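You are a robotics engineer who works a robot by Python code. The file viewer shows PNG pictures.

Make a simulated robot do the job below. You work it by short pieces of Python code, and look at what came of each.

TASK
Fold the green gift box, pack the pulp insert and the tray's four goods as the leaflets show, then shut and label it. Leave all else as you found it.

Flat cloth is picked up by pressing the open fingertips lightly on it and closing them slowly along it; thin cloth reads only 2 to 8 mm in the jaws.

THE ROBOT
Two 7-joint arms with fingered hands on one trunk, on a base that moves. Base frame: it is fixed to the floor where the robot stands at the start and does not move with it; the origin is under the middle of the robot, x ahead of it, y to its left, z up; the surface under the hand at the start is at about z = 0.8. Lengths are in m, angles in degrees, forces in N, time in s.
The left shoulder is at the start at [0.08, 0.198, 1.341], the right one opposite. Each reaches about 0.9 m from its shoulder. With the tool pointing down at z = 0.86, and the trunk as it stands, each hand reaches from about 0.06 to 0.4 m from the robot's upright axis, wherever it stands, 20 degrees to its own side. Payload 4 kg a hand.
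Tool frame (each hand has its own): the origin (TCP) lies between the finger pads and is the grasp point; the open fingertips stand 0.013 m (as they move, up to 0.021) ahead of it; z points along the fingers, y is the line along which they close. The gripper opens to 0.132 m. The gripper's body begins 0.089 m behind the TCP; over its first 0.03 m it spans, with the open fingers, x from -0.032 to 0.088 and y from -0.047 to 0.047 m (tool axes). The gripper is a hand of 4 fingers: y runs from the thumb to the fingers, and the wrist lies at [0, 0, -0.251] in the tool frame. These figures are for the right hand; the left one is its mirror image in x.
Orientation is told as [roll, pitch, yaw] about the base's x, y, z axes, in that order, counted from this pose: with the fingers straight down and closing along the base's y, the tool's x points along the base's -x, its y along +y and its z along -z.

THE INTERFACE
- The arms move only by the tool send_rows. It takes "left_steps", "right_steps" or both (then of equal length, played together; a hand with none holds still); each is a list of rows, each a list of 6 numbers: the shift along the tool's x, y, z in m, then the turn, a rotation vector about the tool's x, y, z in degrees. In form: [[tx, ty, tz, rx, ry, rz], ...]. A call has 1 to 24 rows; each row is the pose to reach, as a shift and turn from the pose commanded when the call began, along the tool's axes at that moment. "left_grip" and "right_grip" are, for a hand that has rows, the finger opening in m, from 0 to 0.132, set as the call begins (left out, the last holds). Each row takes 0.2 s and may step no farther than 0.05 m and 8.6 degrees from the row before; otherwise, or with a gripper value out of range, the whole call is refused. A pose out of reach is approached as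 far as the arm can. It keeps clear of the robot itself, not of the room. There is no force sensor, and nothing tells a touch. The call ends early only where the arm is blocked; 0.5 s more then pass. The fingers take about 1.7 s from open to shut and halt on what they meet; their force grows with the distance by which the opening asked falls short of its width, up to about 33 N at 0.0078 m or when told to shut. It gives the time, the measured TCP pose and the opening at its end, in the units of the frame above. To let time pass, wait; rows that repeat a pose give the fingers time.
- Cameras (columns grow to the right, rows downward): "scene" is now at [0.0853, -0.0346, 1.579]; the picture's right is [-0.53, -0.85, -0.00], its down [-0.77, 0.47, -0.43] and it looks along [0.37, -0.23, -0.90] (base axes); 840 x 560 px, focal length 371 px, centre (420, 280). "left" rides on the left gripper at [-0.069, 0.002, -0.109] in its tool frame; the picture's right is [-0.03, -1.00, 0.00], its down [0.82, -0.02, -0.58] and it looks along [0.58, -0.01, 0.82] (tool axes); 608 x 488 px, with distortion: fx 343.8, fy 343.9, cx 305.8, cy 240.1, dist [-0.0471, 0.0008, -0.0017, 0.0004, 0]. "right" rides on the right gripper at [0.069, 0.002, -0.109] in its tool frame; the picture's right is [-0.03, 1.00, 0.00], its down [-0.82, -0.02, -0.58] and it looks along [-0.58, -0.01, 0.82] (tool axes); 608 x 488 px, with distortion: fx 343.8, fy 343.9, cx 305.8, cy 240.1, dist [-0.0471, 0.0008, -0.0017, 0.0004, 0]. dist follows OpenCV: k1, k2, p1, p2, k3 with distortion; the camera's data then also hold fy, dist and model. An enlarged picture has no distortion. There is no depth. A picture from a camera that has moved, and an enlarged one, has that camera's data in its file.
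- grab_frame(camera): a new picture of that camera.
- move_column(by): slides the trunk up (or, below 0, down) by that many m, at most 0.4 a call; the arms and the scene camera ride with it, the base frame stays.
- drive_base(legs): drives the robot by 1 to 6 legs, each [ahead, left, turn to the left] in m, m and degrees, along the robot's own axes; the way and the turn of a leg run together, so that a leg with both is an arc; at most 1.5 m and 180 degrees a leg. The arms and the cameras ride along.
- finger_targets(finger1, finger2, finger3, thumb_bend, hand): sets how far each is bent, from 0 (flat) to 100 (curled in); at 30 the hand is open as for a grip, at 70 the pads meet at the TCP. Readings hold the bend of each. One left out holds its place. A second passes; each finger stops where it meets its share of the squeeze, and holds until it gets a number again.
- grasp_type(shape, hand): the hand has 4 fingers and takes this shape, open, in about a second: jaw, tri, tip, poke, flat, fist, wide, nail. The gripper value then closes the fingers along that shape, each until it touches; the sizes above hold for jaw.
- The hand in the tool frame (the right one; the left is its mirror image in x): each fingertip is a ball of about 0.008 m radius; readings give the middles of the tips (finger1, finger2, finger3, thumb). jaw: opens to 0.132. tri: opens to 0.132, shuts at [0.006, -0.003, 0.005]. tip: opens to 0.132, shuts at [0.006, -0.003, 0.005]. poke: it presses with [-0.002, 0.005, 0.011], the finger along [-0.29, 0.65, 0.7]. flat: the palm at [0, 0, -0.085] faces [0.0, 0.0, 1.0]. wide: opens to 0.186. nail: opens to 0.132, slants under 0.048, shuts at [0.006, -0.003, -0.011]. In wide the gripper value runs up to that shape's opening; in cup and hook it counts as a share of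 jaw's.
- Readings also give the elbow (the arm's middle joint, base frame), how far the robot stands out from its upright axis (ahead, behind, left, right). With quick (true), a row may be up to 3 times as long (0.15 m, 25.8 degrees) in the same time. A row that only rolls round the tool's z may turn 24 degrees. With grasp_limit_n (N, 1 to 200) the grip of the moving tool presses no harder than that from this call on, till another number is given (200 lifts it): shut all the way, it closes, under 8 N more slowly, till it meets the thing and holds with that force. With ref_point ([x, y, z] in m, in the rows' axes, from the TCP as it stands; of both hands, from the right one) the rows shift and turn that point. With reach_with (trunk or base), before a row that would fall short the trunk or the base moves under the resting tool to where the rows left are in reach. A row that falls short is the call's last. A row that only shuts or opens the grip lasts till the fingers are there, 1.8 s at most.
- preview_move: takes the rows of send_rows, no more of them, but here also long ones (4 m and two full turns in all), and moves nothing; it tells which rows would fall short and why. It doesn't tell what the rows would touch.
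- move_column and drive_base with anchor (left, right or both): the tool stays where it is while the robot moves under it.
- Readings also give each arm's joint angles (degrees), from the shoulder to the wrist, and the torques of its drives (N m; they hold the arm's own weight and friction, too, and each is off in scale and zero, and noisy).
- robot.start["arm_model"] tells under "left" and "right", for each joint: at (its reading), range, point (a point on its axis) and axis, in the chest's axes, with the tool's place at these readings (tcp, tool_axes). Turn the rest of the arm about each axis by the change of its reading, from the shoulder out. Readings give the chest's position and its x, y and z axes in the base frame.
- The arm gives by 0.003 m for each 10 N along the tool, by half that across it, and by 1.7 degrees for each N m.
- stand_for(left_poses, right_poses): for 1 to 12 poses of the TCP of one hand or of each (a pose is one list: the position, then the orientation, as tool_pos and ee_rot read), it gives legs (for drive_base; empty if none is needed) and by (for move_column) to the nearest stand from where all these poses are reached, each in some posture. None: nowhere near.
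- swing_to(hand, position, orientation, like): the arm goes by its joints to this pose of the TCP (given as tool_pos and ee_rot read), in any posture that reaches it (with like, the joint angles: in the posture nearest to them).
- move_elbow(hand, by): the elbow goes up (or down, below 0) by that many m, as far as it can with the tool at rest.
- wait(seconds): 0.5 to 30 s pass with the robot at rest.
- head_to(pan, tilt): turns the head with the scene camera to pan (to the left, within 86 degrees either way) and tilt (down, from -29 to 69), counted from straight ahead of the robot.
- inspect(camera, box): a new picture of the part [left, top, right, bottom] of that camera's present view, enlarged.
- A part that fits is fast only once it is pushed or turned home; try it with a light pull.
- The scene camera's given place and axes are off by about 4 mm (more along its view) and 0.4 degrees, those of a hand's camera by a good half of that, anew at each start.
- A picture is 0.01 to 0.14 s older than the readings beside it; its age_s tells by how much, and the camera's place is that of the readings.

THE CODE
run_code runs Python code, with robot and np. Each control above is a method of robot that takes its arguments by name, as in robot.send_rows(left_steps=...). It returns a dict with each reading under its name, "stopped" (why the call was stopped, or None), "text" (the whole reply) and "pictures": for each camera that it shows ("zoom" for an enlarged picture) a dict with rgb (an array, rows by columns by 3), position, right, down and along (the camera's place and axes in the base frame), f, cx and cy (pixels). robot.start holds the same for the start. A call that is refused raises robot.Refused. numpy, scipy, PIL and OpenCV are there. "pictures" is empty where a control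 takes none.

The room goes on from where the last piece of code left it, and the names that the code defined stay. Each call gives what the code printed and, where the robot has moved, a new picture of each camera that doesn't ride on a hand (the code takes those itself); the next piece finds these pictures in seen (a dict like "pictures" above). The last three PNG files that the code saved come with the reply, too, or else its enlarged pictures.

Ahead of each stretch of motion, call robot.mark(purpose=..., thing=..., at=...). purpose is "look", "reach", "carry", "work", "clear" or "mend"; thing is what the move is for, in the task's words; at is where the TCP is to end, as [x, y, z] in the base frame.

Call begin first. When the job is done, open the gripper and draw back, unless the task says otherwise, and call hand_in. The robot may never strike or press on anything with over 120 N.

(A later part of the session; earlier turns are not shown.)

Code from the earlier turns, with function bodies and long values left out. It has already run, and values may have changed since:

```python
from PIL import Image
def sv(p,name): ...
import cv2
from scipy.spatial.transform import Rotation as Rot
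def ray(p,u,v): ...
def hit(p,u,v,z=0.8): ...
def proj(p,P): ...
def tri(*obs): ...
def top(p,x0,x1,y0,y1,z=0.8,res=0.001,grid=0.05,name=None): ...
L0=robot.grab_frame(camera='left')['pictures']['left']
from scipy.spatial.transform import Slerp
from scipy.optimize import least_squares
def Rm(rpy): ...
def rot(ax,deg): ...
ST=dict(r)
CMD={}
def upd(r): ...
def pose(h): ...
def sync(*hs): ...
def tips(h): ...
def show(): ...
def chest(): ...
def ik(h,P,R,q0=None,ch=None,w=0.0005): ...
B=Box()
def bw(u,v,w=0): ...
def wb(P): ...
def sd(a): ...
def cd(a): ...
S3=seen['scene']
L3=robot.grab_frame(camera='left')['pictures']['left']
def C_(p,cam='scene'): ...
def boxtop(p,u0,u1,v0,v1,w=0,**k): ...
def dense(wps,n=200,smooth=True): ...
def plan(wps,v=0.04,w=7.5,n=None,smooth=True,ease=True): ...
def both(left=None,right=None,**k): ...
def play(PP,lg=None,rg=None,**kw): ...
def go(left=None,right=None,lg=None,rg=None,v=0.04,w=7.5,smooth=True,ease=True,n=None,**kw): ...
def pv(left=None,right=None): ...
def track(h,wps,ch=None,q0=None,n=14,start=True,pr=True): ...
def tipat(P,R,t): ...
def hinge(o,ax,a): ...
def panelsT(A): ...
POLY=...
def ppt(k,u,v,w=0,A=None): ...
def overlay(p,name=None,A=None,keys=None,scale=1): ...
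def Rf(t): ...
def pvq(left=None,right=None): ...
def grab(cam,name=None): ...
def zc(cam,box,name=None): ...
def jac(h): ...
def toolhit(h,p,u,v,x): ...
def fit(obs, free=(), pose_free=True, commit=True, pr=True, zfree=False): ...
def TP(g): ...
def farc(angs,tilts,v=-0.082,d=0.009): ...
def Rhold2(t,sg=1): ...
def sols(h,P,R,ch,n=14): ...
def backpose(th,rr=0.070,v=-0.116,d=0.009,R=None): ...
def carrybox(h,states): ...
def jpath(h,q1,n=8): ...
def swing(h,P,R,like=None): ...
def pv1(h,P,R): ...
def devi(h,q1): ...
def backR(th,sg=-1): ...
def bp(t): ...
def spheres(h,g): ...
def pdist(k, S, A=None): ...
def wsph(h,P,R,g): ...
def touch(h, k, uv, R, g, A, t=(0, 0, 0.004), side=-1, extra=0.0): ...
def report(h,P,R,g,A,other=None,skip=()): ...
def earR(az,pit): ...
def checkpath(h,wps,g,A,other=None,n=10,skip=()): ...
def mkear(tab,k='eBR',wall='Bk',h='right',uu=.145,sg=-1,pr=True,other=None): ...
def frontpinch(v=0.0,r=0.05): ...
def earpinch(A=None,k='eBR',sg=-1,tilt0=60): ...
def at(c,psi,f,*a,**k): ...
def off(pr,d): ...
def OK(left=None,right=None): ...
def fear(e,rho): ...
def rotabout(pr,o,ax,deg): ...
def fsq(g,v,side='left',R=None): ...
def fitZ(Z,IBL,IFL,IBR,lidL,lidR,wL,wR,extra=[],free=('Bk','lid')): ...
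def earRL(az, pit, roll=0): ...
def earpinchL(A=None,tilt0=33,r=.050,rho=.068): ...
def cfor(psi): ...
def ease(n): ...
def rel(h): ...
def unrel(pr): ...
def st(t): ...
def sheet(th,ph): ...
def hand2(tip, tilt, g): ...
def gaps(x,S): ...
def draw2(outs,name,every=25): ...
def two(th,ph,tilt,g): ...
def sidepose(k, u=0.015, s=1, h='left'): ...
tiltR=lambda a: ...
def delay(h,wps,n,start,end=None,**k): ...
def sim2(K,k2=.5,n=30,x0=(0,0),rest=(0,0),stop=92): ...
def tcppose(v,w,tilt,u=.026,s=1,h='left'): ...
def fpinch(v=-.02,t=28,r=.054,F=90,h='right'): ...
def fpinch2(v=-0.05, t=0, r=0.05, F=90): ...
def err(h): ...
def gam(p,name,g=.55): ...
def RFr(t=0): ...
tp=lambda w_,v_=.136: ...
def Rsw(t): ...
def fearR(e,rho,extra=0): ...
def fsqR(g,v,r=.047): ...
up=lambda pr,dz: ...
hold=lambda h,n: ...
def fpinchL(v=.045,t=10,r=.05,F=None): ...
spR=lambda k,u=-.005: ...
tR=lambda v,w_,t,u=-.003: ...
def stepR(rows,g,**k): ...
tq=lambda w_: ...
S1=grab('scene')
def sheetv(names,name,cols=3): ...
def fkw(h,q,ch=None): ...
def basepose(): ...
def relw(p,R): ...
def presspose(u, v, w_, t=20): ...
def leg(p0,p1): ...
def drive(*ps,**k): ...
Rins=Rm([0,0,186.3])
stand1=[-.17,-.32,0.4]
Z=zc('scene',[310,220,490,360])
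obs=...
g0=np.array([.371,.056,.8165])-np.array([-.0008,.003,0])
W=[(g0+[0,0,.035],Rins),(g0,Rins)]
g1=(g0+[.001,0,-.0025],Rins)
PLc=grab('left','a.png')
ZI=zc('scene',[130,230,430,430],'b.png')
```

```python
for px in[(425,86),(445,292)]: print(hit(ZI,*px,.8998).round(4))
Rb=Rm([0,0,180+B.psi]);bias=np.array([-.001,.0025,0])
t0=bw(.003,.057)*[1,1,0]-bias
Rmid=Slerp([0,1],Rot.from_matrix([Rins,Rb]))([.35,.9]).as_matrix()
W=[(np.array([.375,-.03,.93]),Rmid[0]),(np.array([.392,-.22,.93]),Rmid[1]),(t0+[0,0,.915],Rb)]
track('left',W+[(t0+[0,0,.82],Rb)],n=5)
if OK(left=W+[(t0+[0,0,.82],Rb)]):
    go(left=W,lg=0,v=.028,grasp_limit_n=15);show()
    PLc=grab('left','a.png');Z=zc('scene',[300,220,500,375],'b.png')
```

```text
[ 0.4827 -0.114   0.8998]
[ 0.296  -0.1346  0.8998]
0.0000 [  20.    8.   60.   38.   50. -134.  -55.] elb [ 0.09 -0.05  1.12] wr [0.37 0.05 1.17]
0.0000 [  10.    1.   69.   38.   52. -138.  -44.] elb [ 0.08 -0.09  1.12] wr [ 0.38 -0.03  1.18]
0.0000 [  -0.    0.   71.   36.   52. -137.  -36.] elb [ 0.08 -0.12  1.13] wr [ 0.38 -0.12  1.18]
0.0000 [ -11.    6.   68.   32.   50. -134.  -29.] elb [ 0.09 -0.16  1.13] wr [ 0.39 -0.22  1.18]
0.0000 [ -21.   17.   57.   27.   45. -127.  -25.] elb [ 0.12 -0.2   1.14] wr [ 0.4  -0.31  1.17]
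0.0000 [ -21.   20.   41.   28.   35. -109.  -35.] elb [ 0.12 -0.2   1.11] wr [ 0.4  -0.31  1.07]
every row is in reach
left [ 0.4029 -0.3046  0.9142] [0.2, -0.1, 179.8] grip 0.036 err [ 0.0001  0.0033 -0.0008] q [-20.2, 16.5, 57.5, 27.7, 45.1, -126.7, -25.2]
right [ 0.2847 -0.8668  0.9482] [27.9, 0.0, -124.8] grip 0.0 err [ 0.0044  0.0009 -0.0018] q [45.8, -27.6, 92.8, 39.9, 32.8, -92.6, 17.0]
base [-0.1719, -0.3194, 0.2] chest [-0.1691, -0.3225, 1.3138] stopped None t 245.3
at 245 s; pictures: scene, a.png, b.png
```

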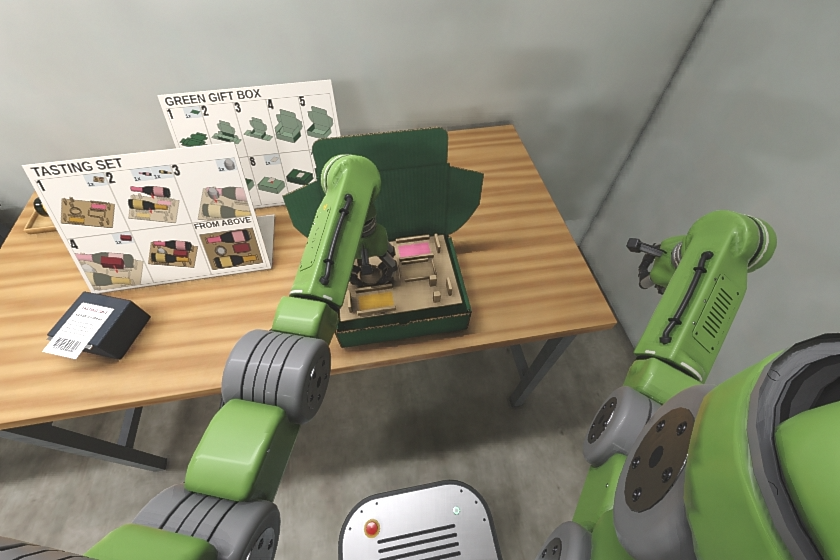

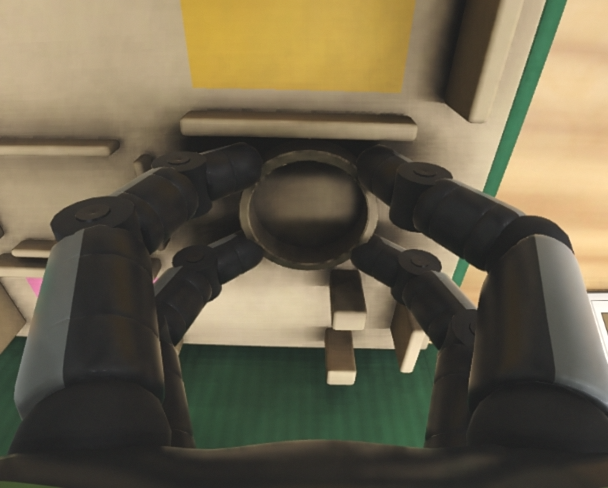

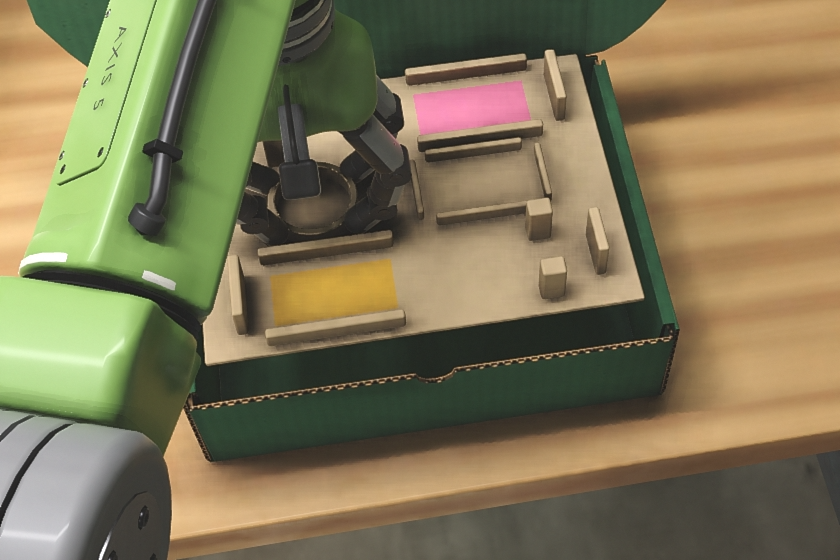

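```python
cs=[wb(hit(Z,*px,.8998)) for px in[(577,55),(643,297),(205,362)]];print(np.round(cs,4))
okc=cs[0][0]<.1005 and cs[0][1]>-.129 and cs[1][1]>-.129 and cs[2][1]<.129 and cs[1][0]>-.099
if okc:
    t1=t0+[-.001,0,0]
    L=plan([CMD['left'],(t1+[0,0,.86],Rb),(t1+[0,0,.8195],Rb)],v=.016)
    play(dict(left=L[:4]),lg=0,grasp_limit_n=15);e=pose('left')[0]-CMD['left'][0];print(e)
    if e[2]<.005: play(dict(left=L[4:]),lg=0,grasp_limit_n=15)
    print(pose('left')[0]-CMD['left'][0],ST['left_joint torques'])
    PLc=grab('left','a.png');Z=zc('scene',[300,220,500,375],'b.png')
```

```text
[[ 0.0971 -0.122   0.0973]
 [-0.0877 -0.1237  0.0973]
 [-0.0894  0.125   0.0973]]
[ 0.0016  0.0024 -0.0003]
[0.0014 0.0044 0.0019] [0.72, 19.98, 10.98, 6.2, -0.36, -0.12, 0.08]
at 248 s; pictures: scene, a.png, b.png
```

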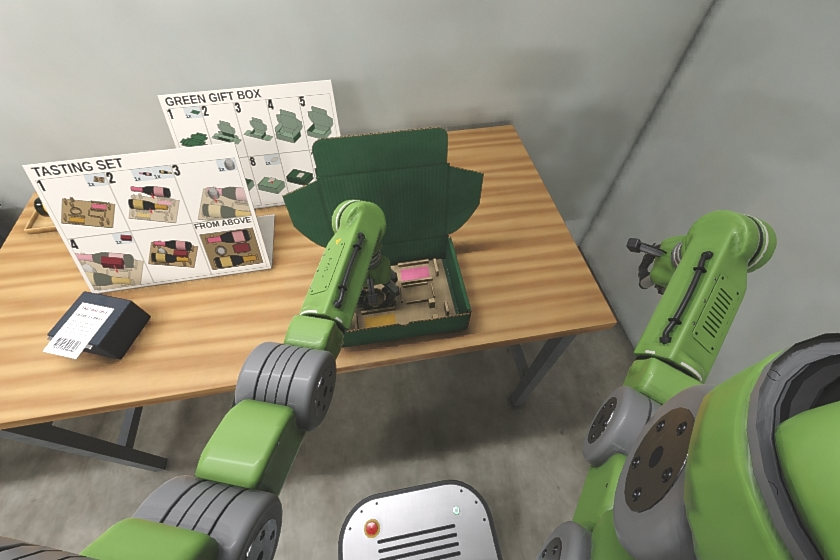

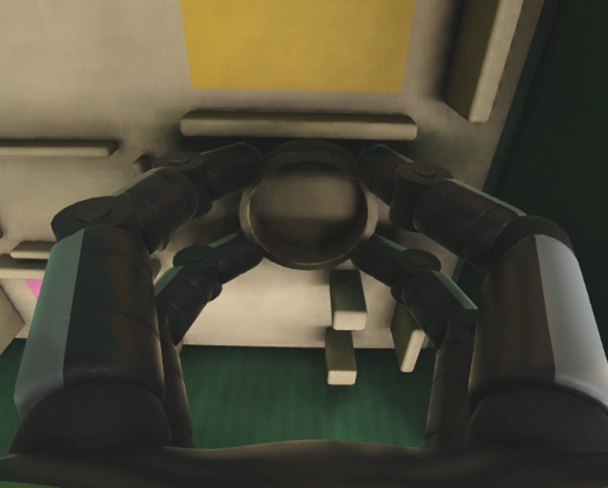

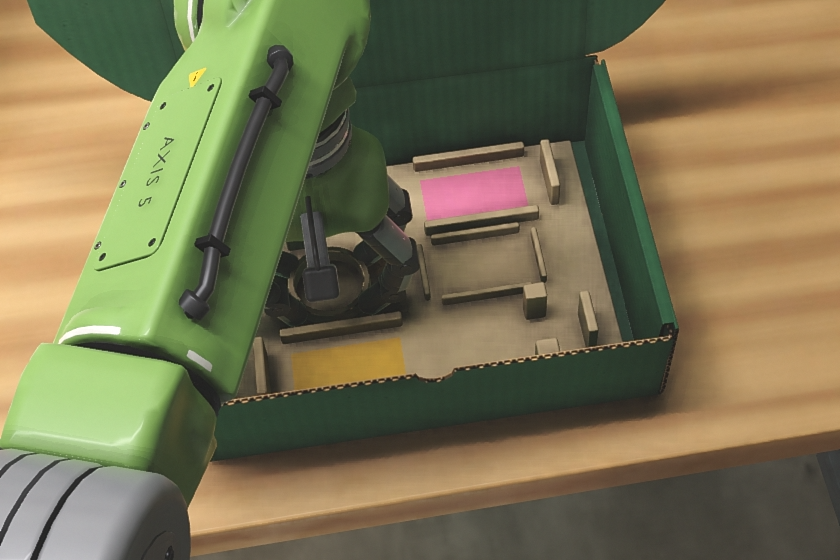

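```python
robot.mark(purpose='clear',thing='pulp insert',at=[.34,-.24,.95])
p0=(t1+[0,-.001,.818],Rb)
play(dict(left=[p0,p0,up(p0,.002)]),lg=.056,grasp_limit_n=200)
W=[up(p0,.05),(p0[0]+[-.012,.003,.105],Rm([0,8,180]))]
go(left=W,lg=.056,v=.03);show()
PLc=grab('left','a.png');Z=zc('scene',[300,220,500,375],'b.png')
a=cv2.resize(L0['rgb'],(608,488));b=cv2.resize(L3['rgb'],(608,488));c=grab('right')['rgb']
Image.fromarray(np.hstack([a,b,c])).save('c.png');print(L0['position'],L3['position'])
```

```text
left [ 0.3916 -0.3023  0.9224] [-0.1, 8.1, -179.7] grip 0.0558 err [ 0.0018  0.0036 -0.0006] q [-22.1, 2.8, 65.7, 38.4, 39.6, -123.3, -25.6]
right [ 0.2855 -0.8673  0.9474] [27.8, 0.0, -124.8] grip 0.0 err [ 0.0052  0.0004 -0.0026] q [45.8, -27.5, 92.7, 39.8, 32.8, -92.6, 17.0]
base [-0.1719, -0.3194, 0.2] chest [-0.1693, -0.322, 1.3142] stopped None t 250.4
[ 0.5214 -0.071   1.0864] [ 0.4227 -0.4872  1.0868]
at 250 s; pictures: scene, a.png, b.png, c.png
```

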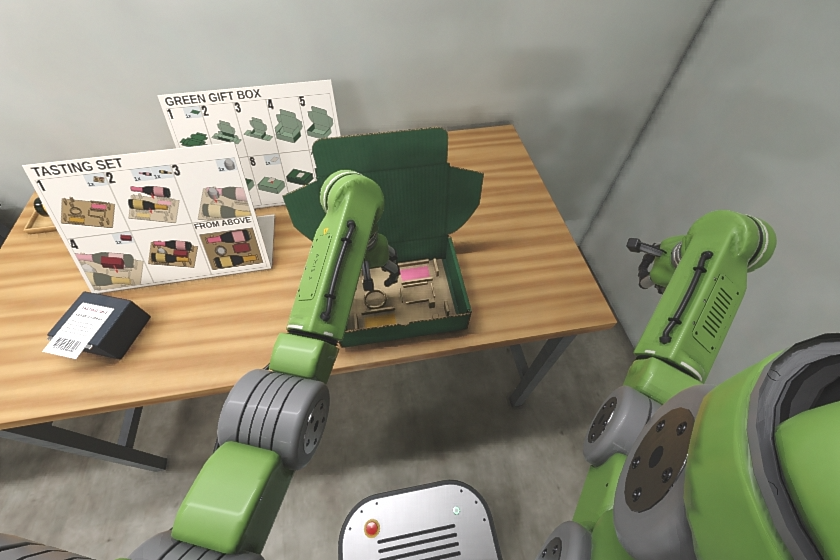

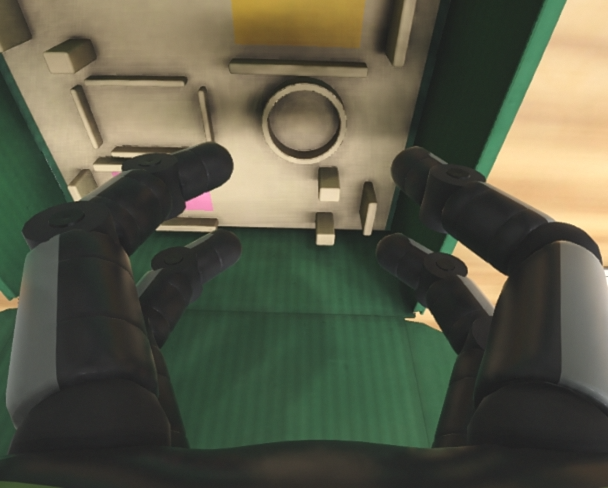

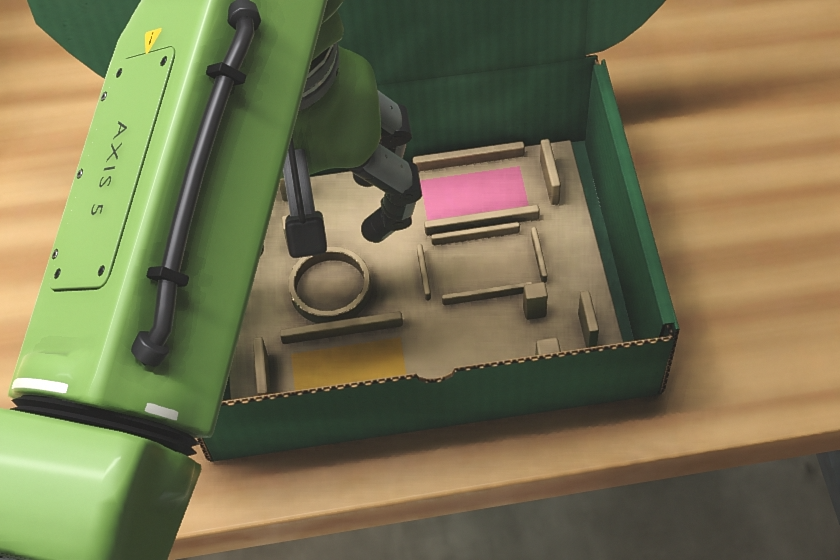

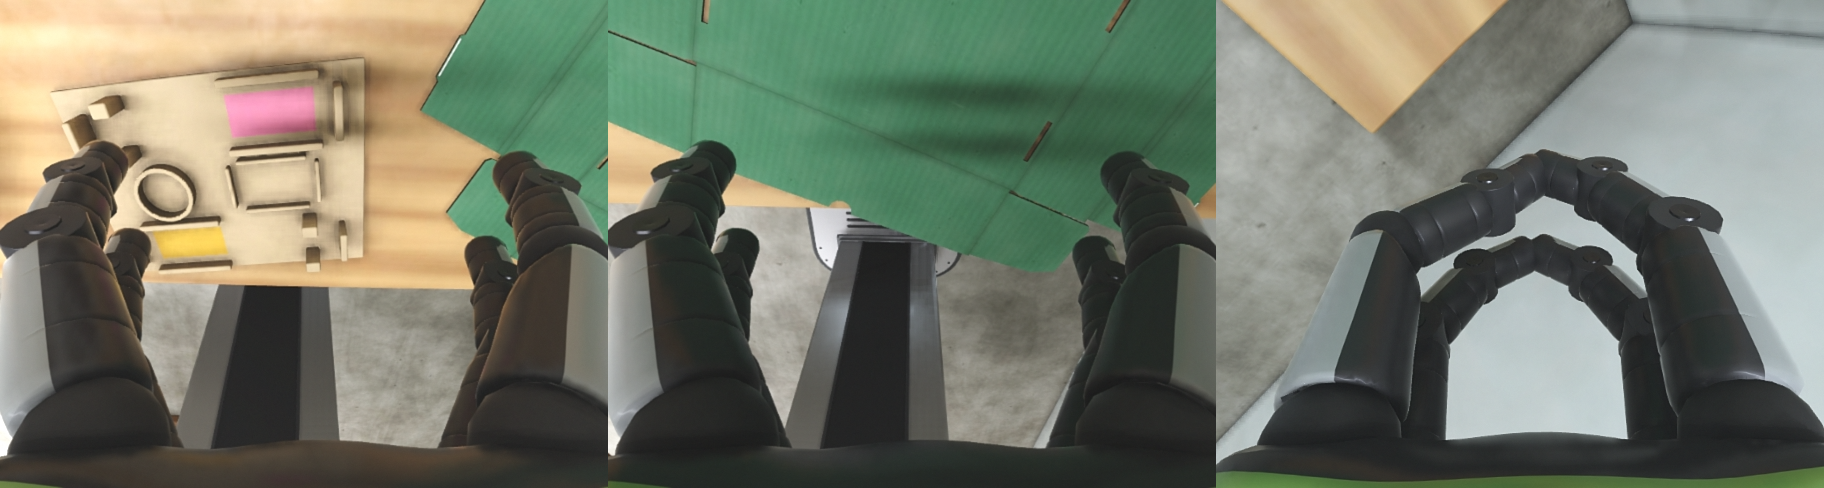

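```python
def hitp(p,u,v,ax,val):
    o,d=ray(p,u,v);return o+d*(val-o[ax])/d[ax]
Lc=C_(L0,'left')
for px in[(272,288),(256,440)]: print('col',hitp(Lc,*px,1,0).round(3))
X=hitp(Lc,256,440,1,0)[0]
for px in[(180,440),(338,440),(217,288),(329,288)]: print(hitp(Lc,*px,0,X).round(3))
S5=grab('scene')
for z in(.2,.25,.3): print(z,[(hit(S5,*px,z)-basepose()[0]).round(3).tolist() for px in[(410,483),(340,525),(500,545),(465,481),(365,492)]])
print('leaflet',tri((S5,23,165),(C_(S3),97,172)),tri((S5,237,144),(S1,192,124)),tri((S5,94,291),(S1,57,262)),tri((S5,272,268),(S1,232,244)))
sv(S3,'a.png')
```

```text
col [-0.059  0.     0.475]
col [-0.085  0.     0.819]
[-0.085  0.128  0.823]
[-0.085 -0.138  0.817]
[-0.085  0.142  0.452]
[-0.085 -0.142  0.443]
0.2 [[0.245, -0.002, 0.2], [0.169, 0.226, 0.2], [0.039, -0.241, 0.2], [0.22, -0.179, 0.2], [0.244, 0.143, 0.2]]
0.25 [[0.24, -0.003, 0.25], [0.167, 0.217, 0.25], [0.041, -0.233, 0.25], [0.216, -0.173, 0.25], [0.239, 0.137, 0.25]]
0.3 [[0.235, -0.003, 0.3], [0.165, 0.208, 0.3], [0.044, -0.225, 0.3], [0.212, -0.167, 0.3], [0.234, 0.131, 0.3]]
leaflet (array([0.6695, 0.3444, 1.0773]), [0.0006, 0.0006]) (array([ 0.657 , -0.0717,  1.0805]), [0.0024, 0.0024]) (array([0.474 , 0.2815, 0.8927]), [0.0016, 0.0016]) (array([ 0.5312, -0.0636,  0.8175]), [0.0011, 0.0011])
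at 250 s; pictures: a.png
```

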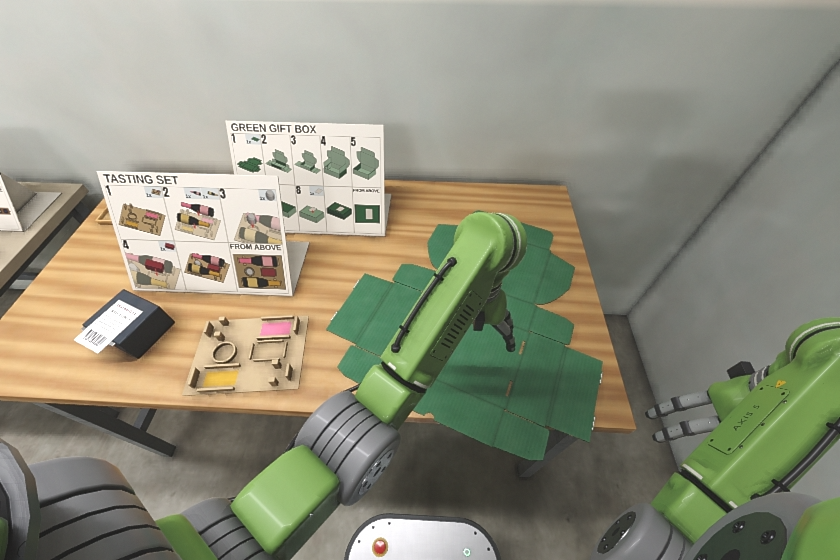

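```python
def armsph(h,q,ch,g=.06):
    p,R,pts=fkw(h,q,ch);o=[]
    for a,b,ra,rb in[(1,2,.08,.08),(2,3,.08,.075),(3,4,.07,.055),(4,5,.055,.055)]:
        for t in np.linspace(0,1,6): o.append(np.r_[pts[a]+(pts[b]-pts[a])*t,ra+(rb-ra)*t])
    return np.vstack([o,wsph(h,p,R,g)])
def quad(a,b,c,n=25): # points on parallelogram a + s(b-a) + t(c-a)
    a,b,c=map(np.array,(a,b,c));s,t=np.meshgrid(np.linspace(0,1,n),np.linspace(0,1,n));return a+s.reshape(-1,1)*(b-a)+t.reshape(-1,1)*(c-a)
OB={'leaf':quad([.53,-.067,.80],[.54,.35,.80],[.66,-.07,1.082],40),'leaf2':quad([.75,-.28,.8],[.75,.16,.8],[.88,-.28,1.09]),'disp':np.vstack([quad([.34,.21,z],[.34,.38,z],[.51,.21,z],12) for z in(.82,.86,.89)])}
def clear(S,box=True):
    o={k:round(float((np.linalg.norm(S[:,None,:3]-P[None],axis=2)-S[:,None,3]).min()),3) for k,P in OB.items()}
    if box: o['box']=round(float(min(pdist(k,S)[0].min() for k in POLY)),3)
    return o
def chat(x,y,hd,z=None): return np.array([x,y,z or chest()[0][2]]),rot('z',hd)
shR=fkw('right',ST['right_joint angles'])[2][0]
parkR=[rotabout(CMD['right'],shR,'z',a) for a in(-20,-42)];qR,_=track('right',parkR,pr=False);print(qR.round(0))
trav=relw([.50,.40,.95],Rm([18,0,-90]));print(trav[1][:,2],trav[1][:,0])
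WL=[(np.array([.35,-.16,.94]),Slerp([0,1],Rot.from_matrix([CMD['left'][1],trav[1]]))(.4).as_matrix()),trav]
qL,_=track('left',WL,n=5)
stT=[.22,.27,0]
for t in np.linspace(0,1,7):
    b=np.array(stand1)+(np.array(stT)-stand1)*t;print(b.round(2),clear(armsph('left',qL,chat(*b),.085)),clear(armsph('right',qR,chat(*b),0)))
print(OK(left=WL,right=parkR))
```

```text
[ 88. -28.  93.  40.  33. -93.  17.]
[ 0.309   0.0011 -0.9511] [-0.0035  1.      0.    ]
0.0000 [ -23.    4.   65.   38.   40. -123.  -26.] elb [ 0.07 -0.19  1.12] wr [ 0.35 -0.31  1.17]
0.0000 [ -14.  -13.   77.   47.   43. -125.  -14.] elb [ 0.03 -0.15  1.11] wr [ 0.32 -0.23  1.18]
0.0000 [  -4.  -24.   82.   54.   45. -125.   -6.] elb [ 0.   -0.13  1.1 ] wr [ 0.3  -0.15  1.19]
0.0000 [   8.  -29.   84.   57.   47. -123.    0.] elb [-0.02 -0.11  1.1 ] wr [ 0.28 -0.07  1.19]
0.0000 [  20.  -28.   85.   56.   48. -121.    6.] elb [-0.02 -0.09  1.1 ] wr [0.26 0.01 1.19]
0.0000 [  31.  -22.   84.   50.   49. -118.   11.] elb [-0.01 -0.07  1.11] wr [0.25 0.08 1.19]
[-0.17 -0.32  0.4 ] {'leaf': 0.202, 'leaf2': 0.399, 'disp': 0.12, 'box': 0.254} {'leaf': 0.729, 'leaf2': 0.853, 'disp': 0.747, 'box': 0.381}
[-0.11 -0.22  0.33] {'leaf': 0.145, 'leaf2': 0.34, 'disp': 0.033, 'box': 0.293} {'leaf': 0.634, 'leaf2': 0.782, 'disp': 0.637, 'box': 0.318}
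[-0.04 -0.12  0.27] {'leaf': 0.088, 'leaf2': 0.297, 'disp': 0.032, 'box': 0.36} {'leaf': 0.546, 'leaf2': 0.714, 'disp': 0.53, 'box': 0.27}
[ 0.02 -0.02  0.2 ] {'leaf': 0.032, 'leaf2': 0.295, 'disp': 0.032, 'box': 0.429} {'leaf': 0.468, 'leaf2': 0.647, 'disp': 0.428, 'box': 0.226}
[0.09 0.07 0.13] {'leaf': 0.094, 'leaf2': 0.334, 'disp': 0.085, 'box': 0.476} {'leaf': 0.399, 'leaf2': 0.587, 'disp': 0.334, 'box': 0.126}
[0.15 0.17 0.07] {'leaf': 0.14, 'leaf2': 0.392, 'disp': 0.15, 'box': 0.527} {'leaf': 0.332, 'leaf2': 0.502, 'disp': 0.255, 'box': 0.056}
[0.22 0.27 0.  ] {'leaf': 0.234, 'leaf2': 0.452, 'disp': 0.185, 'box': 0.582} {'leaf': 0.271, 'leaf2': 0.418, 'disp': 0.205, 'box': 0.059}
every row is in reach
True
at 250 s; pictures: scene
```

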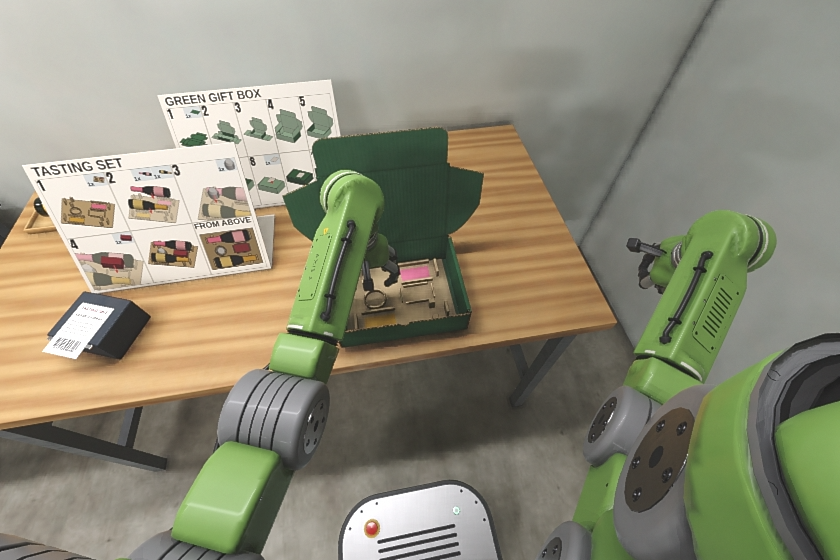

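```python
robot.mark(purpose='reach',thing='yellow bottle',at=[.84,.51,.835])
r=go(left=WL,right=parkR,lg=.085,rg=0,v=.04)
if not r['stopped']:
    r=drive([-.08,.08,0],stT)
    upd(robot.head_to(pan=12,tilt=50));show()
    S6=grab('scene')
```

```text
left [0.7121 0.6788 0.95  ] [17.8, 0.0, -89.2] grip 0.0821 err [-0.0003  0.0092  0.    ] q [31.2, -21.2, 82.8, 50.5, 49.5, -119.2, 11.7]
right [ 0.3451 -0.4338  0.9488] [27.9, -0.1, -166.4] grip 0.0 err [ 0.0028  0.0067 -0.0012] q [87.8, -24.4, 82.6, 51.3, 35.2, -98.6, 20.0]
base [0.2149, 0.2679, 0.6] chest [0.216, 0.2685, 1.313] stopped None t 259.5
at 260 s; pictures: scene
```

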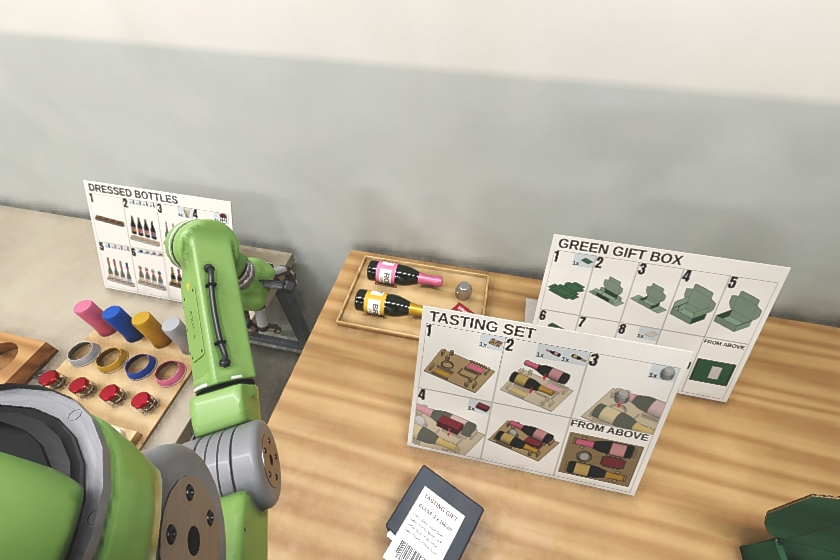

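```python
ZT=zc('scene',[330,240,500,353],'a.png');top(ZT,.74,1.04,.2,.66,z=.805,res=.0005,grid=.02,name='b.png')
zc('scene',[530,230,800,410],'c.png');print(ZT['position'])
for px in[(423,306),(692,349),(408,444),(633,494)]: print(ray(S6,*px)[1].round(3))
print(tri((S6,423,306),(S5,23,165)),tri((S6,692,349),(S5,237,144)),tri((S6,633,494),(S5,272,268)),hit(S6,408,444,.803))
```

```text
[0.3271 0.2849 1.5668]
[ 0.578  0.124 -0.807]
[ 0.519 -0.481 -0.707]
[ 0.268  0.094 -0.959]
[ 0.252 -0.397 -0.883]
(array([0.6866, 0.3613, 1.066 ]), [0.0006, 0.0006]) (array([ 0.6984, -0.0596,  1.0578]), [0.0021, 0.0021]) (array([ 0.5449, -0.0586,  0.8021]), [0.0003, 0.0003]) [0.5407 0.3595 0.803 ]
at 260 s; pictures: a.png, b.png, c.png
```

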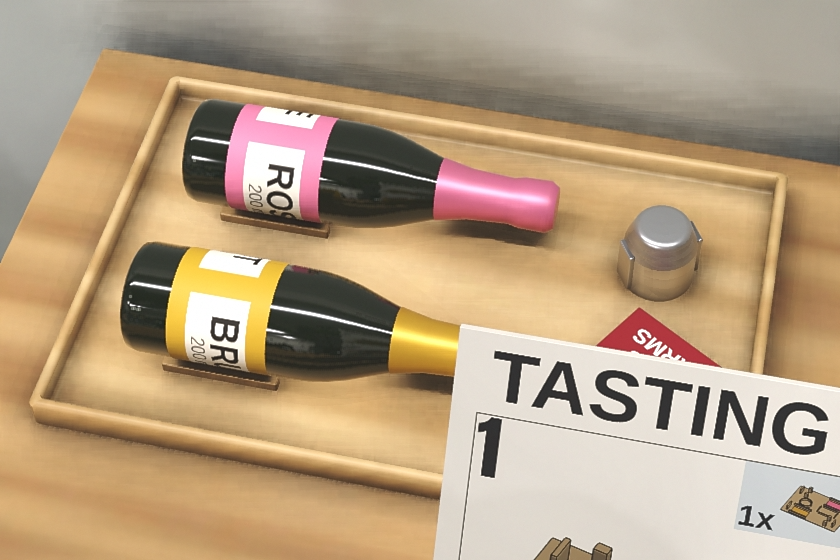

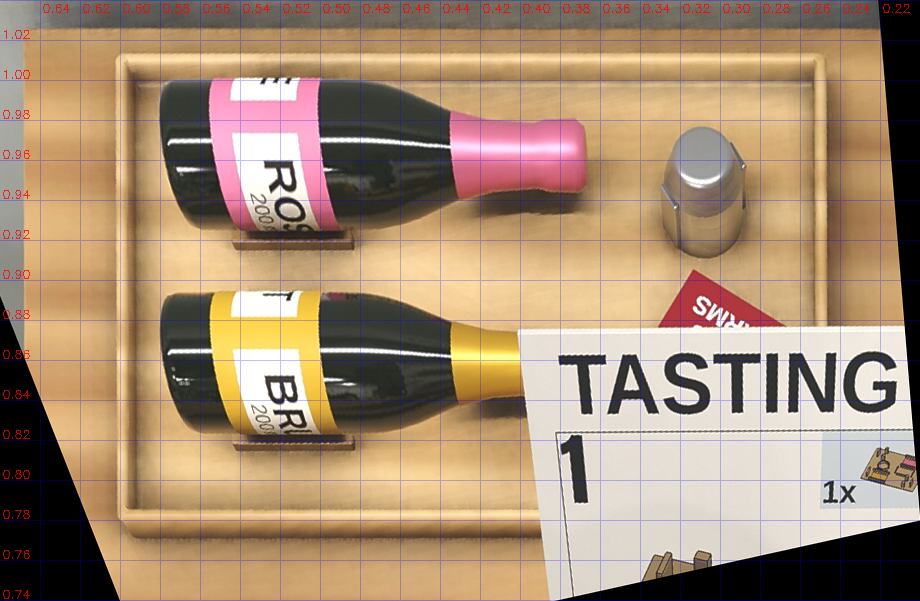

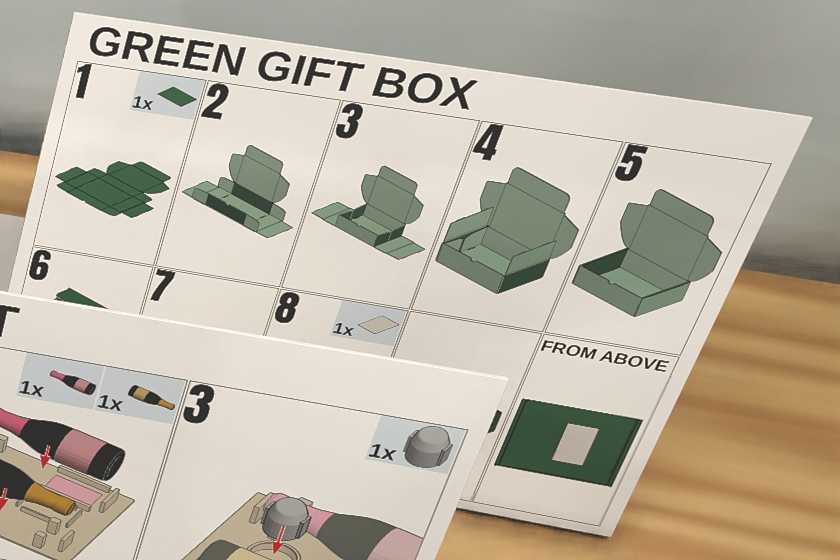

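```python
OB['leaf']=quad([.545,-.06,.80],[.541,.361,.80],[.695,-.06,1.068],45)
def bpose(c,tilt,yaw=-90):
    # bottle grip: c = point on the bottle axis between the pairs; tilt>0 leans the wrist toward -x
    R=rot('y',-tilt)@Rm([0,0,yaw]);return np.array(c)-R[:,2]*.003,R
def chk(h,wps,g,n=8,box=False,q0=None,ch=None):
    P,Rs=dense([CMD[h]]+list(wps),n*3+1);q=np.array(ST[h+'_joint angles'] if q0 is None else q0,float);ch=ch or chest()
    for i in range(len(P)):
        q,e=ik(h,P[i],Rs[i].as_matrix(),q,ch)
        if i%3==0: print('%.4f'%e,P[i].round(3),q.round(0),clear(armsph(h,q,ch,g),box))
    return q
gY=bpose([.839,.494,.833],12);print(gY[1][:,2],gY[1][:,0])
W=[off(gY,.075)]
chk('left',W+[gY],.08,5)
if OK(left=W+[gY]):
    go(left=W,lg=.08,v=.035);show();PLc=grab('left','a.png');ZT2=zc('scene',[330,240,500,353],'b.png')
```

```text
[ 0.2079  0.     -0.9781] [-0.  1. -0.]
0.0000 [0.712 0.67  0.95 ] [  30.  -22.   83.   51.   49. -119.   13.] {'leaf': 0.218, 'leaf2': 0.451, 'disp': 0.182}
0.0000 [0.751 0.595 0.947] [  17.  -19.   82.   48.   44. -118.   23.] {'leaf': 0.145, 'leaf2': 0.368, 'disp': 0.178}
0.0000 [0.783 0.538 0.938] [   9.  -12.   79.   42.   41. -116.   30.] {'leaf': 0.105, 'leaf2': 0.302, 'disp': 0.176}
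0.0000 [0.808 0.503 0.924] [   4.   -4.   73.   37.   38. -113.   33.] {'leaf': 0.1, 'leaf2': 0.26, 'disp': 0.175}
0.0000 [0.827 0.494 0.902] [   2.    3.   67.   33.   36. -109.   32.] {'leaf': 0.088, 'leaf2': 0.246, 'disp': 0.174}
0.0000 [0.838 0.494 0.836] [  2.   8.  55.  30.  30. -97.  27.] {'leaf': 0.075, 'leaf2': 0.243, 'disp': 0.159}
every row is in reach
left [0.8224 0.5029 0.9089] [11.7, 0.2, -89.5] grip 0.0795 err [-0.0004  0.0089 -0.0004] q [3.7, 0.7, 69.7, 32.4, 36.5, -110.8, 32.2]
right [ 0.3449 -0.4343  0.9485] [27.9, 0.0, -166.4] grip 0.0 err [ 0.0026  0.0062 -0.0015] q [87.8, -24.4, 82.7, 51.3, 35.3, -98.6, 19.9]
base [0.2149, 0.2679, 0.6] chest [0.2155, 0.267, 1.3146] stopped None t 262.2
at 262 s; pictures: scene, a.png, b.png
```

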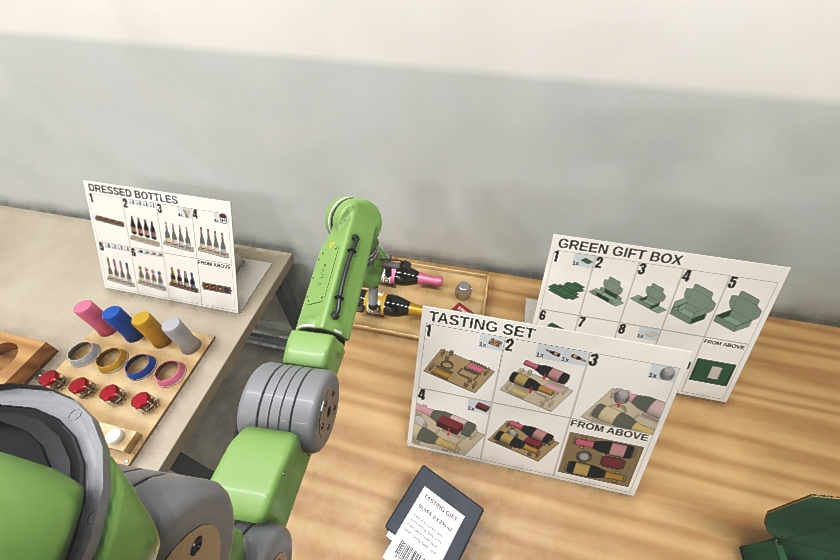

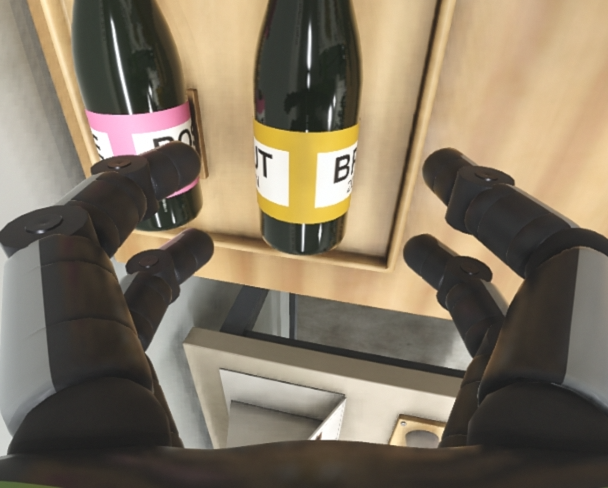

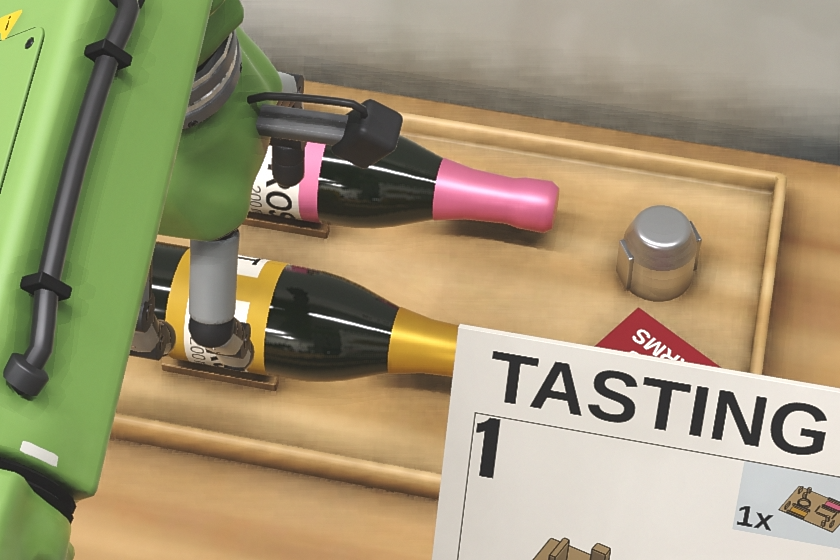

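```python
sync()
def fitcyl(obs,x0,fixr=None):
    def f(x):
        a=np.array([x[0],.5,x[1]]);d=np.array([sd(x[2]),cd(x[2]),0]);o=[]
        for p,px in obs:
            c,r_=ray(p,*px);n=np.cross(d,r_);n/=np.linalg.norm(n);o.append((abs(n@(a-c))-(fixr or x[3]))*1000)
        return np.r_[o,x[2]*.05]
    s=least_squares(f,x0,x_scale=[.001,.001,1,.001]);print(s.x.round(4),s.fun.round(1));return s.x
cy=fitcyl([(PLc,(254,125)),(PLc,(258,200)),(PLc,(359,125)),(PLc,(351,200)),(ZT,(190,247)),(ZT,(280,262)),(ZT,(172,358)),(ZT,(265,374))],[.839,.833,0,.028])
cp=fitcyl([(PLc,(86,115)),(PLc,(189,108)),(PLc,(200,185)),(ZT,(245,103)),(ZT,(330,118)),(ZT,(228,206)),(ZT,(318,222))],[.939,.833,0,.028])
for px in[(300,254),(305,223),(305,131)]: print(hit(PLc,*px,cy[1]+cy[3]).round(4))
for px in[(168,305),(268,320),(122,300),(392,340)]: print(hit(ZT,*px,cy[1]+cy[3]*.82).round(4))
print(hit(ZT,559,205,cy[1]+.008),hit(ZT,437,188,cy[1]+.012))
```

```text
[ 0.8363  0.8358 -0.5312  0.0278] [-0.3  0.1 -0.1  0.   0.1  0.1  0.1 -0.  -0. ]
[0.9343 0.8381 0.7023 0.0277] [-0.  -0.   0.   0.1 -0.1  0.1 -0.1  0. ]
[0.8321 0.5552 0.8637]
[0.8298 0.5337 0.8637]
[0.8314 0.4843 0.8637]
[0.8172 0.5335 0.8587]
[0.8189 0.4838 0.8587]
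[0.8153 0.5562 0.8587]
[0.8202 0.423  0.8587]
[0.9321 0.362  0.8438] [0.9266 0.4251 0.8478]
at 262 s; pictures: none, as the robot has not moved
```

```python
gY=bpose([.8365,.491,.836],12,-90.3)
W=[off(gY,.04),gY]
if OK(left=W):
    go(left=W,lg=.08,v=.018);print(pose('left')[0]-gY[0])
    play(dict(left=[gY]*5),lg=0);print(ST['left_grip_width'],ST['left_fingertips'],pose('left')[0]-gY[0])
    PL1=grab('left','a.png')
    if ST['left_grip_width']>.045:
        robot.mark(purpose='carry',thing='yellow bottle',at=[.342,-.33,.838])
        go(left=[(gY[0]+[-.004,0,.03],gY[1]),(gY[0]+[-.02,.015,.085],gY[1])],lg=0,v=.02);show()
        PL2=grab('left','b.png');zc('scene',[330,240,500,353],'c.png')
```

```text
every row is in reach
[0.     0.     0.0003]
0.0477 [[-0.018, 0.0349, 0.0055], [0.018, 0.0348, 0.0058], [0.0178, -0.0299, 0.0049], [-0.0174, -0.0294, 0.0054]] [-0.0001  0.0008 -0.0012]
left [0.8161 0.5056 0.9243] [12.0, -0.1, -90.4] grip 0.0477 err [ 0.0002 -0.0004  0.0004] q [4.5, -1.8, 73.9, 32.7, 38.5, -113.3, 31.9]
right [ 0.3452 -0.4341  0.9486] [27.9, -0.1, -166.4] grip 0.0 err [0.0003 0.0002 0.0001] q [87.9, -24.4, 82.7, 51.3, 35.3, -98.6, 19.9]
base [0.2149, 0.2679, 0.6] chest [0.2184, 0.267, 1.315] stopped None t 268.3
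at 268 s; pictures: scene, a.png, b.png, c.png
```

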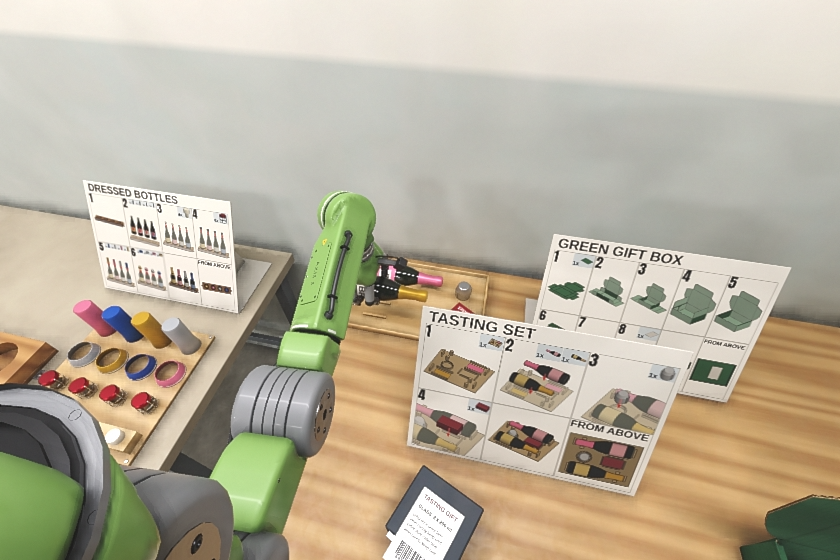

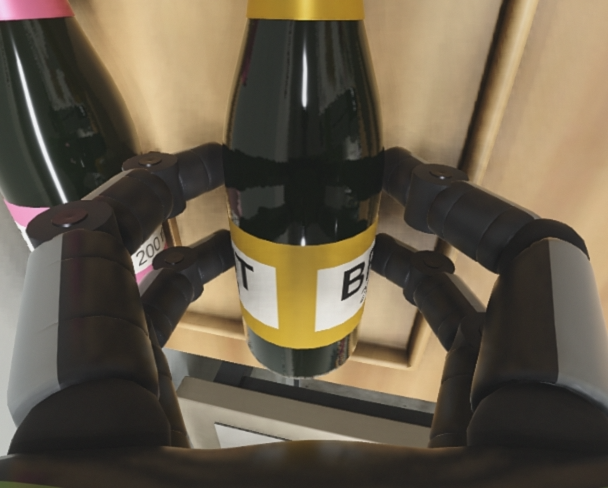

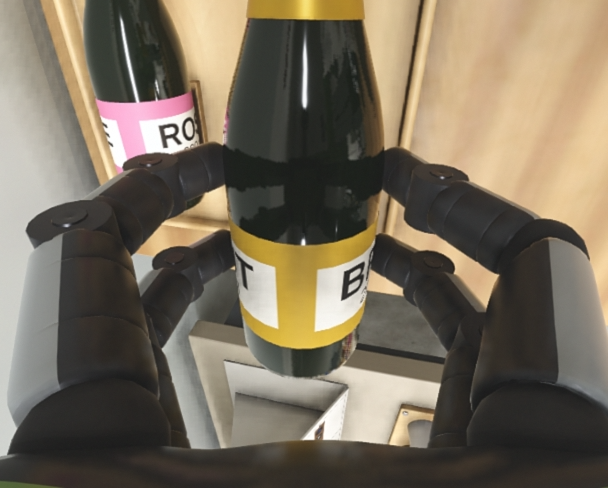

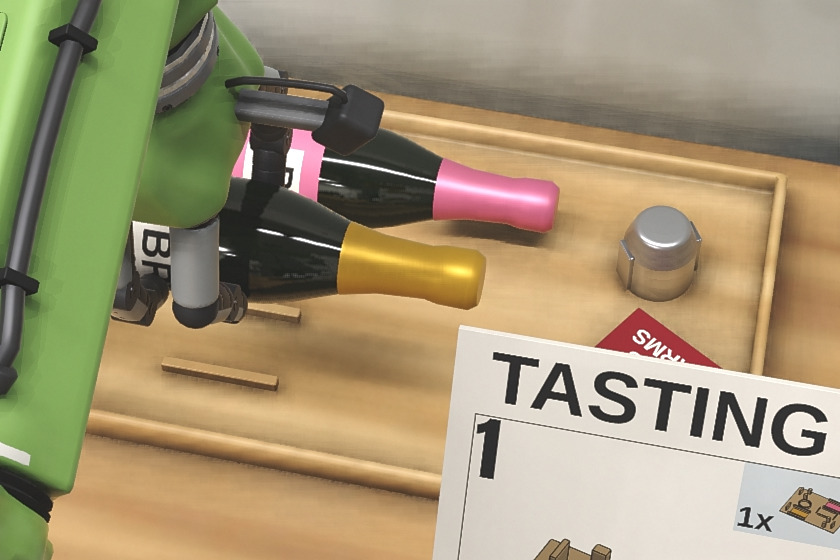

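```python
def botsph(P,R,sg=1):
    # base toward +x (sg=1) or -x of the tool
    return np.array([np.r_[P+R@np.array([sg*(.066-s),0,.003]),r_] for s,r_ in[(.025,.03),(.05,.028),(.075,.028),(.1,.026),(.125,.018),(.15,.015),(.183,.016)]])
def drivecheck(qL,qR,pts,load=None,g=.056,n=5):
    p0=np.array(ST['robot x, y, heading'],float)
    for p1 in pts:
        worst={}
        for t in np.linspace(0,1,n*2+1):
            b=p0+(np.array(p1)-p0)*t;ch=chat(*b);S=armsph('left',qL,ch,g)
            if load: S=np.vstack([S,load(*fkw('left',qL,ch)[:2])])
            for nm,c in(('L',clear(S)),('R',clear(armsph('right',qR,ch,0)))):
                for k,v in c.items(): worst[nm+k]=min(worst.get(nm+k,9),v)
        print(p1,{k:v for k,v in worst.items() if v<.15});p0=np.array(p1,float)
OB['disp']=np.vstack([quad([.34,.21,z],[.34,.38,z],[.51,.21,z],12) for z in(.82,.86,.895)])
carry=(relw([.54,.34,.968],np.eye(3))[0],rot('y',-14)@Rm([0,0,-90]))
qL=chk('left',[carry],.056,2);qR=np.array(ST['right_joint angles'])
drivecheck(qL,qR,[[-.12,.14,0],[-.17,-.32,0]],botsph)
print(OK(left=[carry]))
```

```text
0.0000 [0.816 0.506 0.924] [   4.   -1.   73.   32.   38. -113.   32.] {'leaf': 0.105, 'leaf2': 0.261, 'disp': 0.18}
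0.0000 [0.784 0.56  0.946] [  11.  -10.   81.   38.   42. -118.   28.] {'leaf': 0.125, 'leaf2': 0.323, 'disp': 0.186}
0.0000 [0.751 0.614 0.968] [  20.  -15.   86.   41.   47. -122.   23.] {'leaf': 0.165, 'leaf2': 0.387, 'disp': 0.19}
[-0.12, 0.14, 0] {'Lleaf': 0.066, 'Ldisp': 0.055, 'Rbox': 0.052}
[-0.17, -0.32, 0] {'Ldisp': 0.041, 'Lbox': 0.132}
every row is in reach
True
at 268 s; pictures: scene
```

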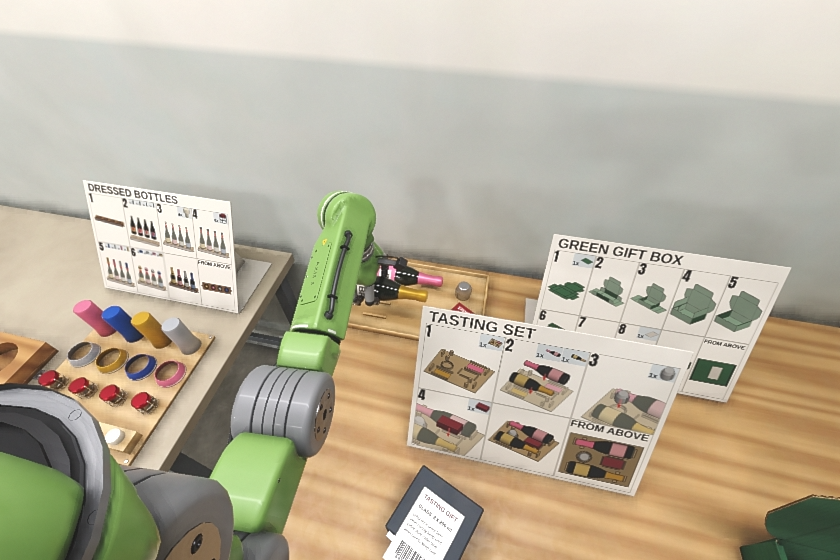

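```python
r=go(left=[carry],lg=0,v=.03)
if not r['stopped']:
    r=drive([-.12,.14,0],[-.17,-.32,0]);sync();show()
    PL2=grab('left','b.png');S7=grab('scene');print(proj(S7,[bw(0,0,0),bw(.11,.15,.09),bw(-.11,-.15,0)]))
```

```text
left [0.3667 0.0259 0.9673] [13.8, -0.2, -90.9] grip 0.0475 err [0. 0. 0.] q [20.0, -14.9, 85.9, 41.3, 47.9, -123.1, 23.4]
right [-0.0522 -1.0171  0.9477] [27.8, 0.0, -167.3] grip 0.0 err [0. 0. 0.] q [87.8, -24.3, 82.6, 51.3, 35.3, -98.6, 19.9]
base [-0.171, -0.3122, -0.2] chest [-0.1723, -0.3146, 1.3131] stopped None t 275.3
[[488.6798 348.851 ]
 [435.3457 278.3608]
 [555.6655 407.8316]]
at 275 s; pictures: scene, b.png
```

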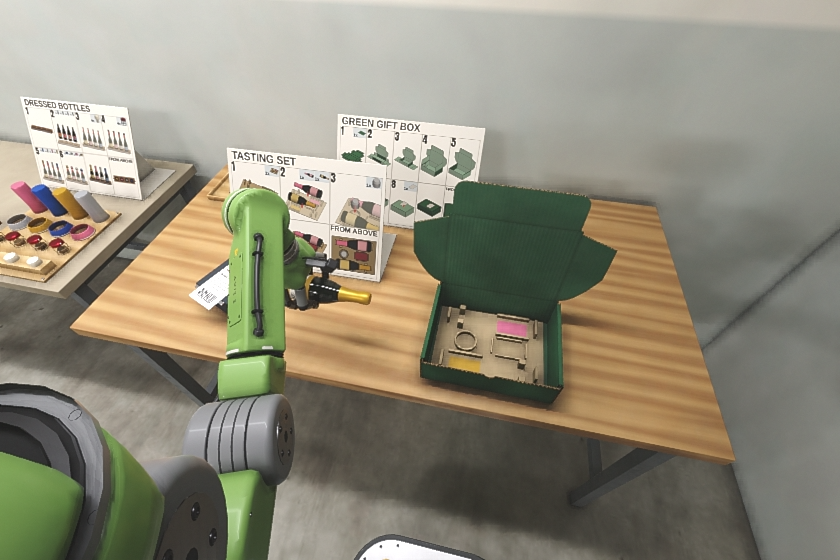

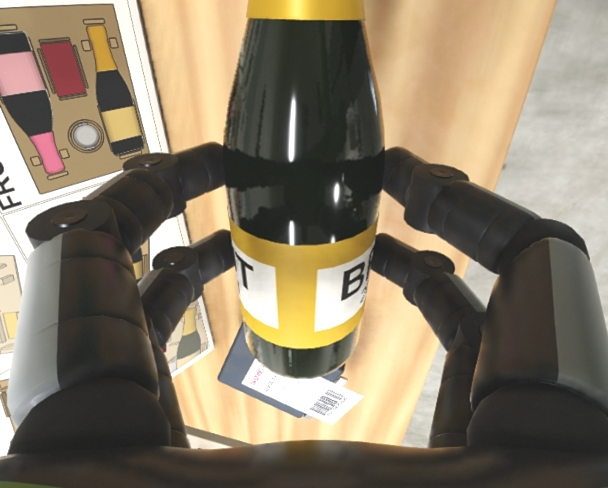

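```python
Z=zc('scene',[410,290,580,410],'a.png');overlay(Z,'a.png',keys=['F','Bk','sL','sR'])
boxtop(Z,-.12,.12,-.15,.15,w=.0035,res=.0003,grid=.01,name='b.png')
ZB=zc('scene',[280,255,385,325],'c.png')
```

```text
at 275 s; pictures: a.png, b.png, c.png
```

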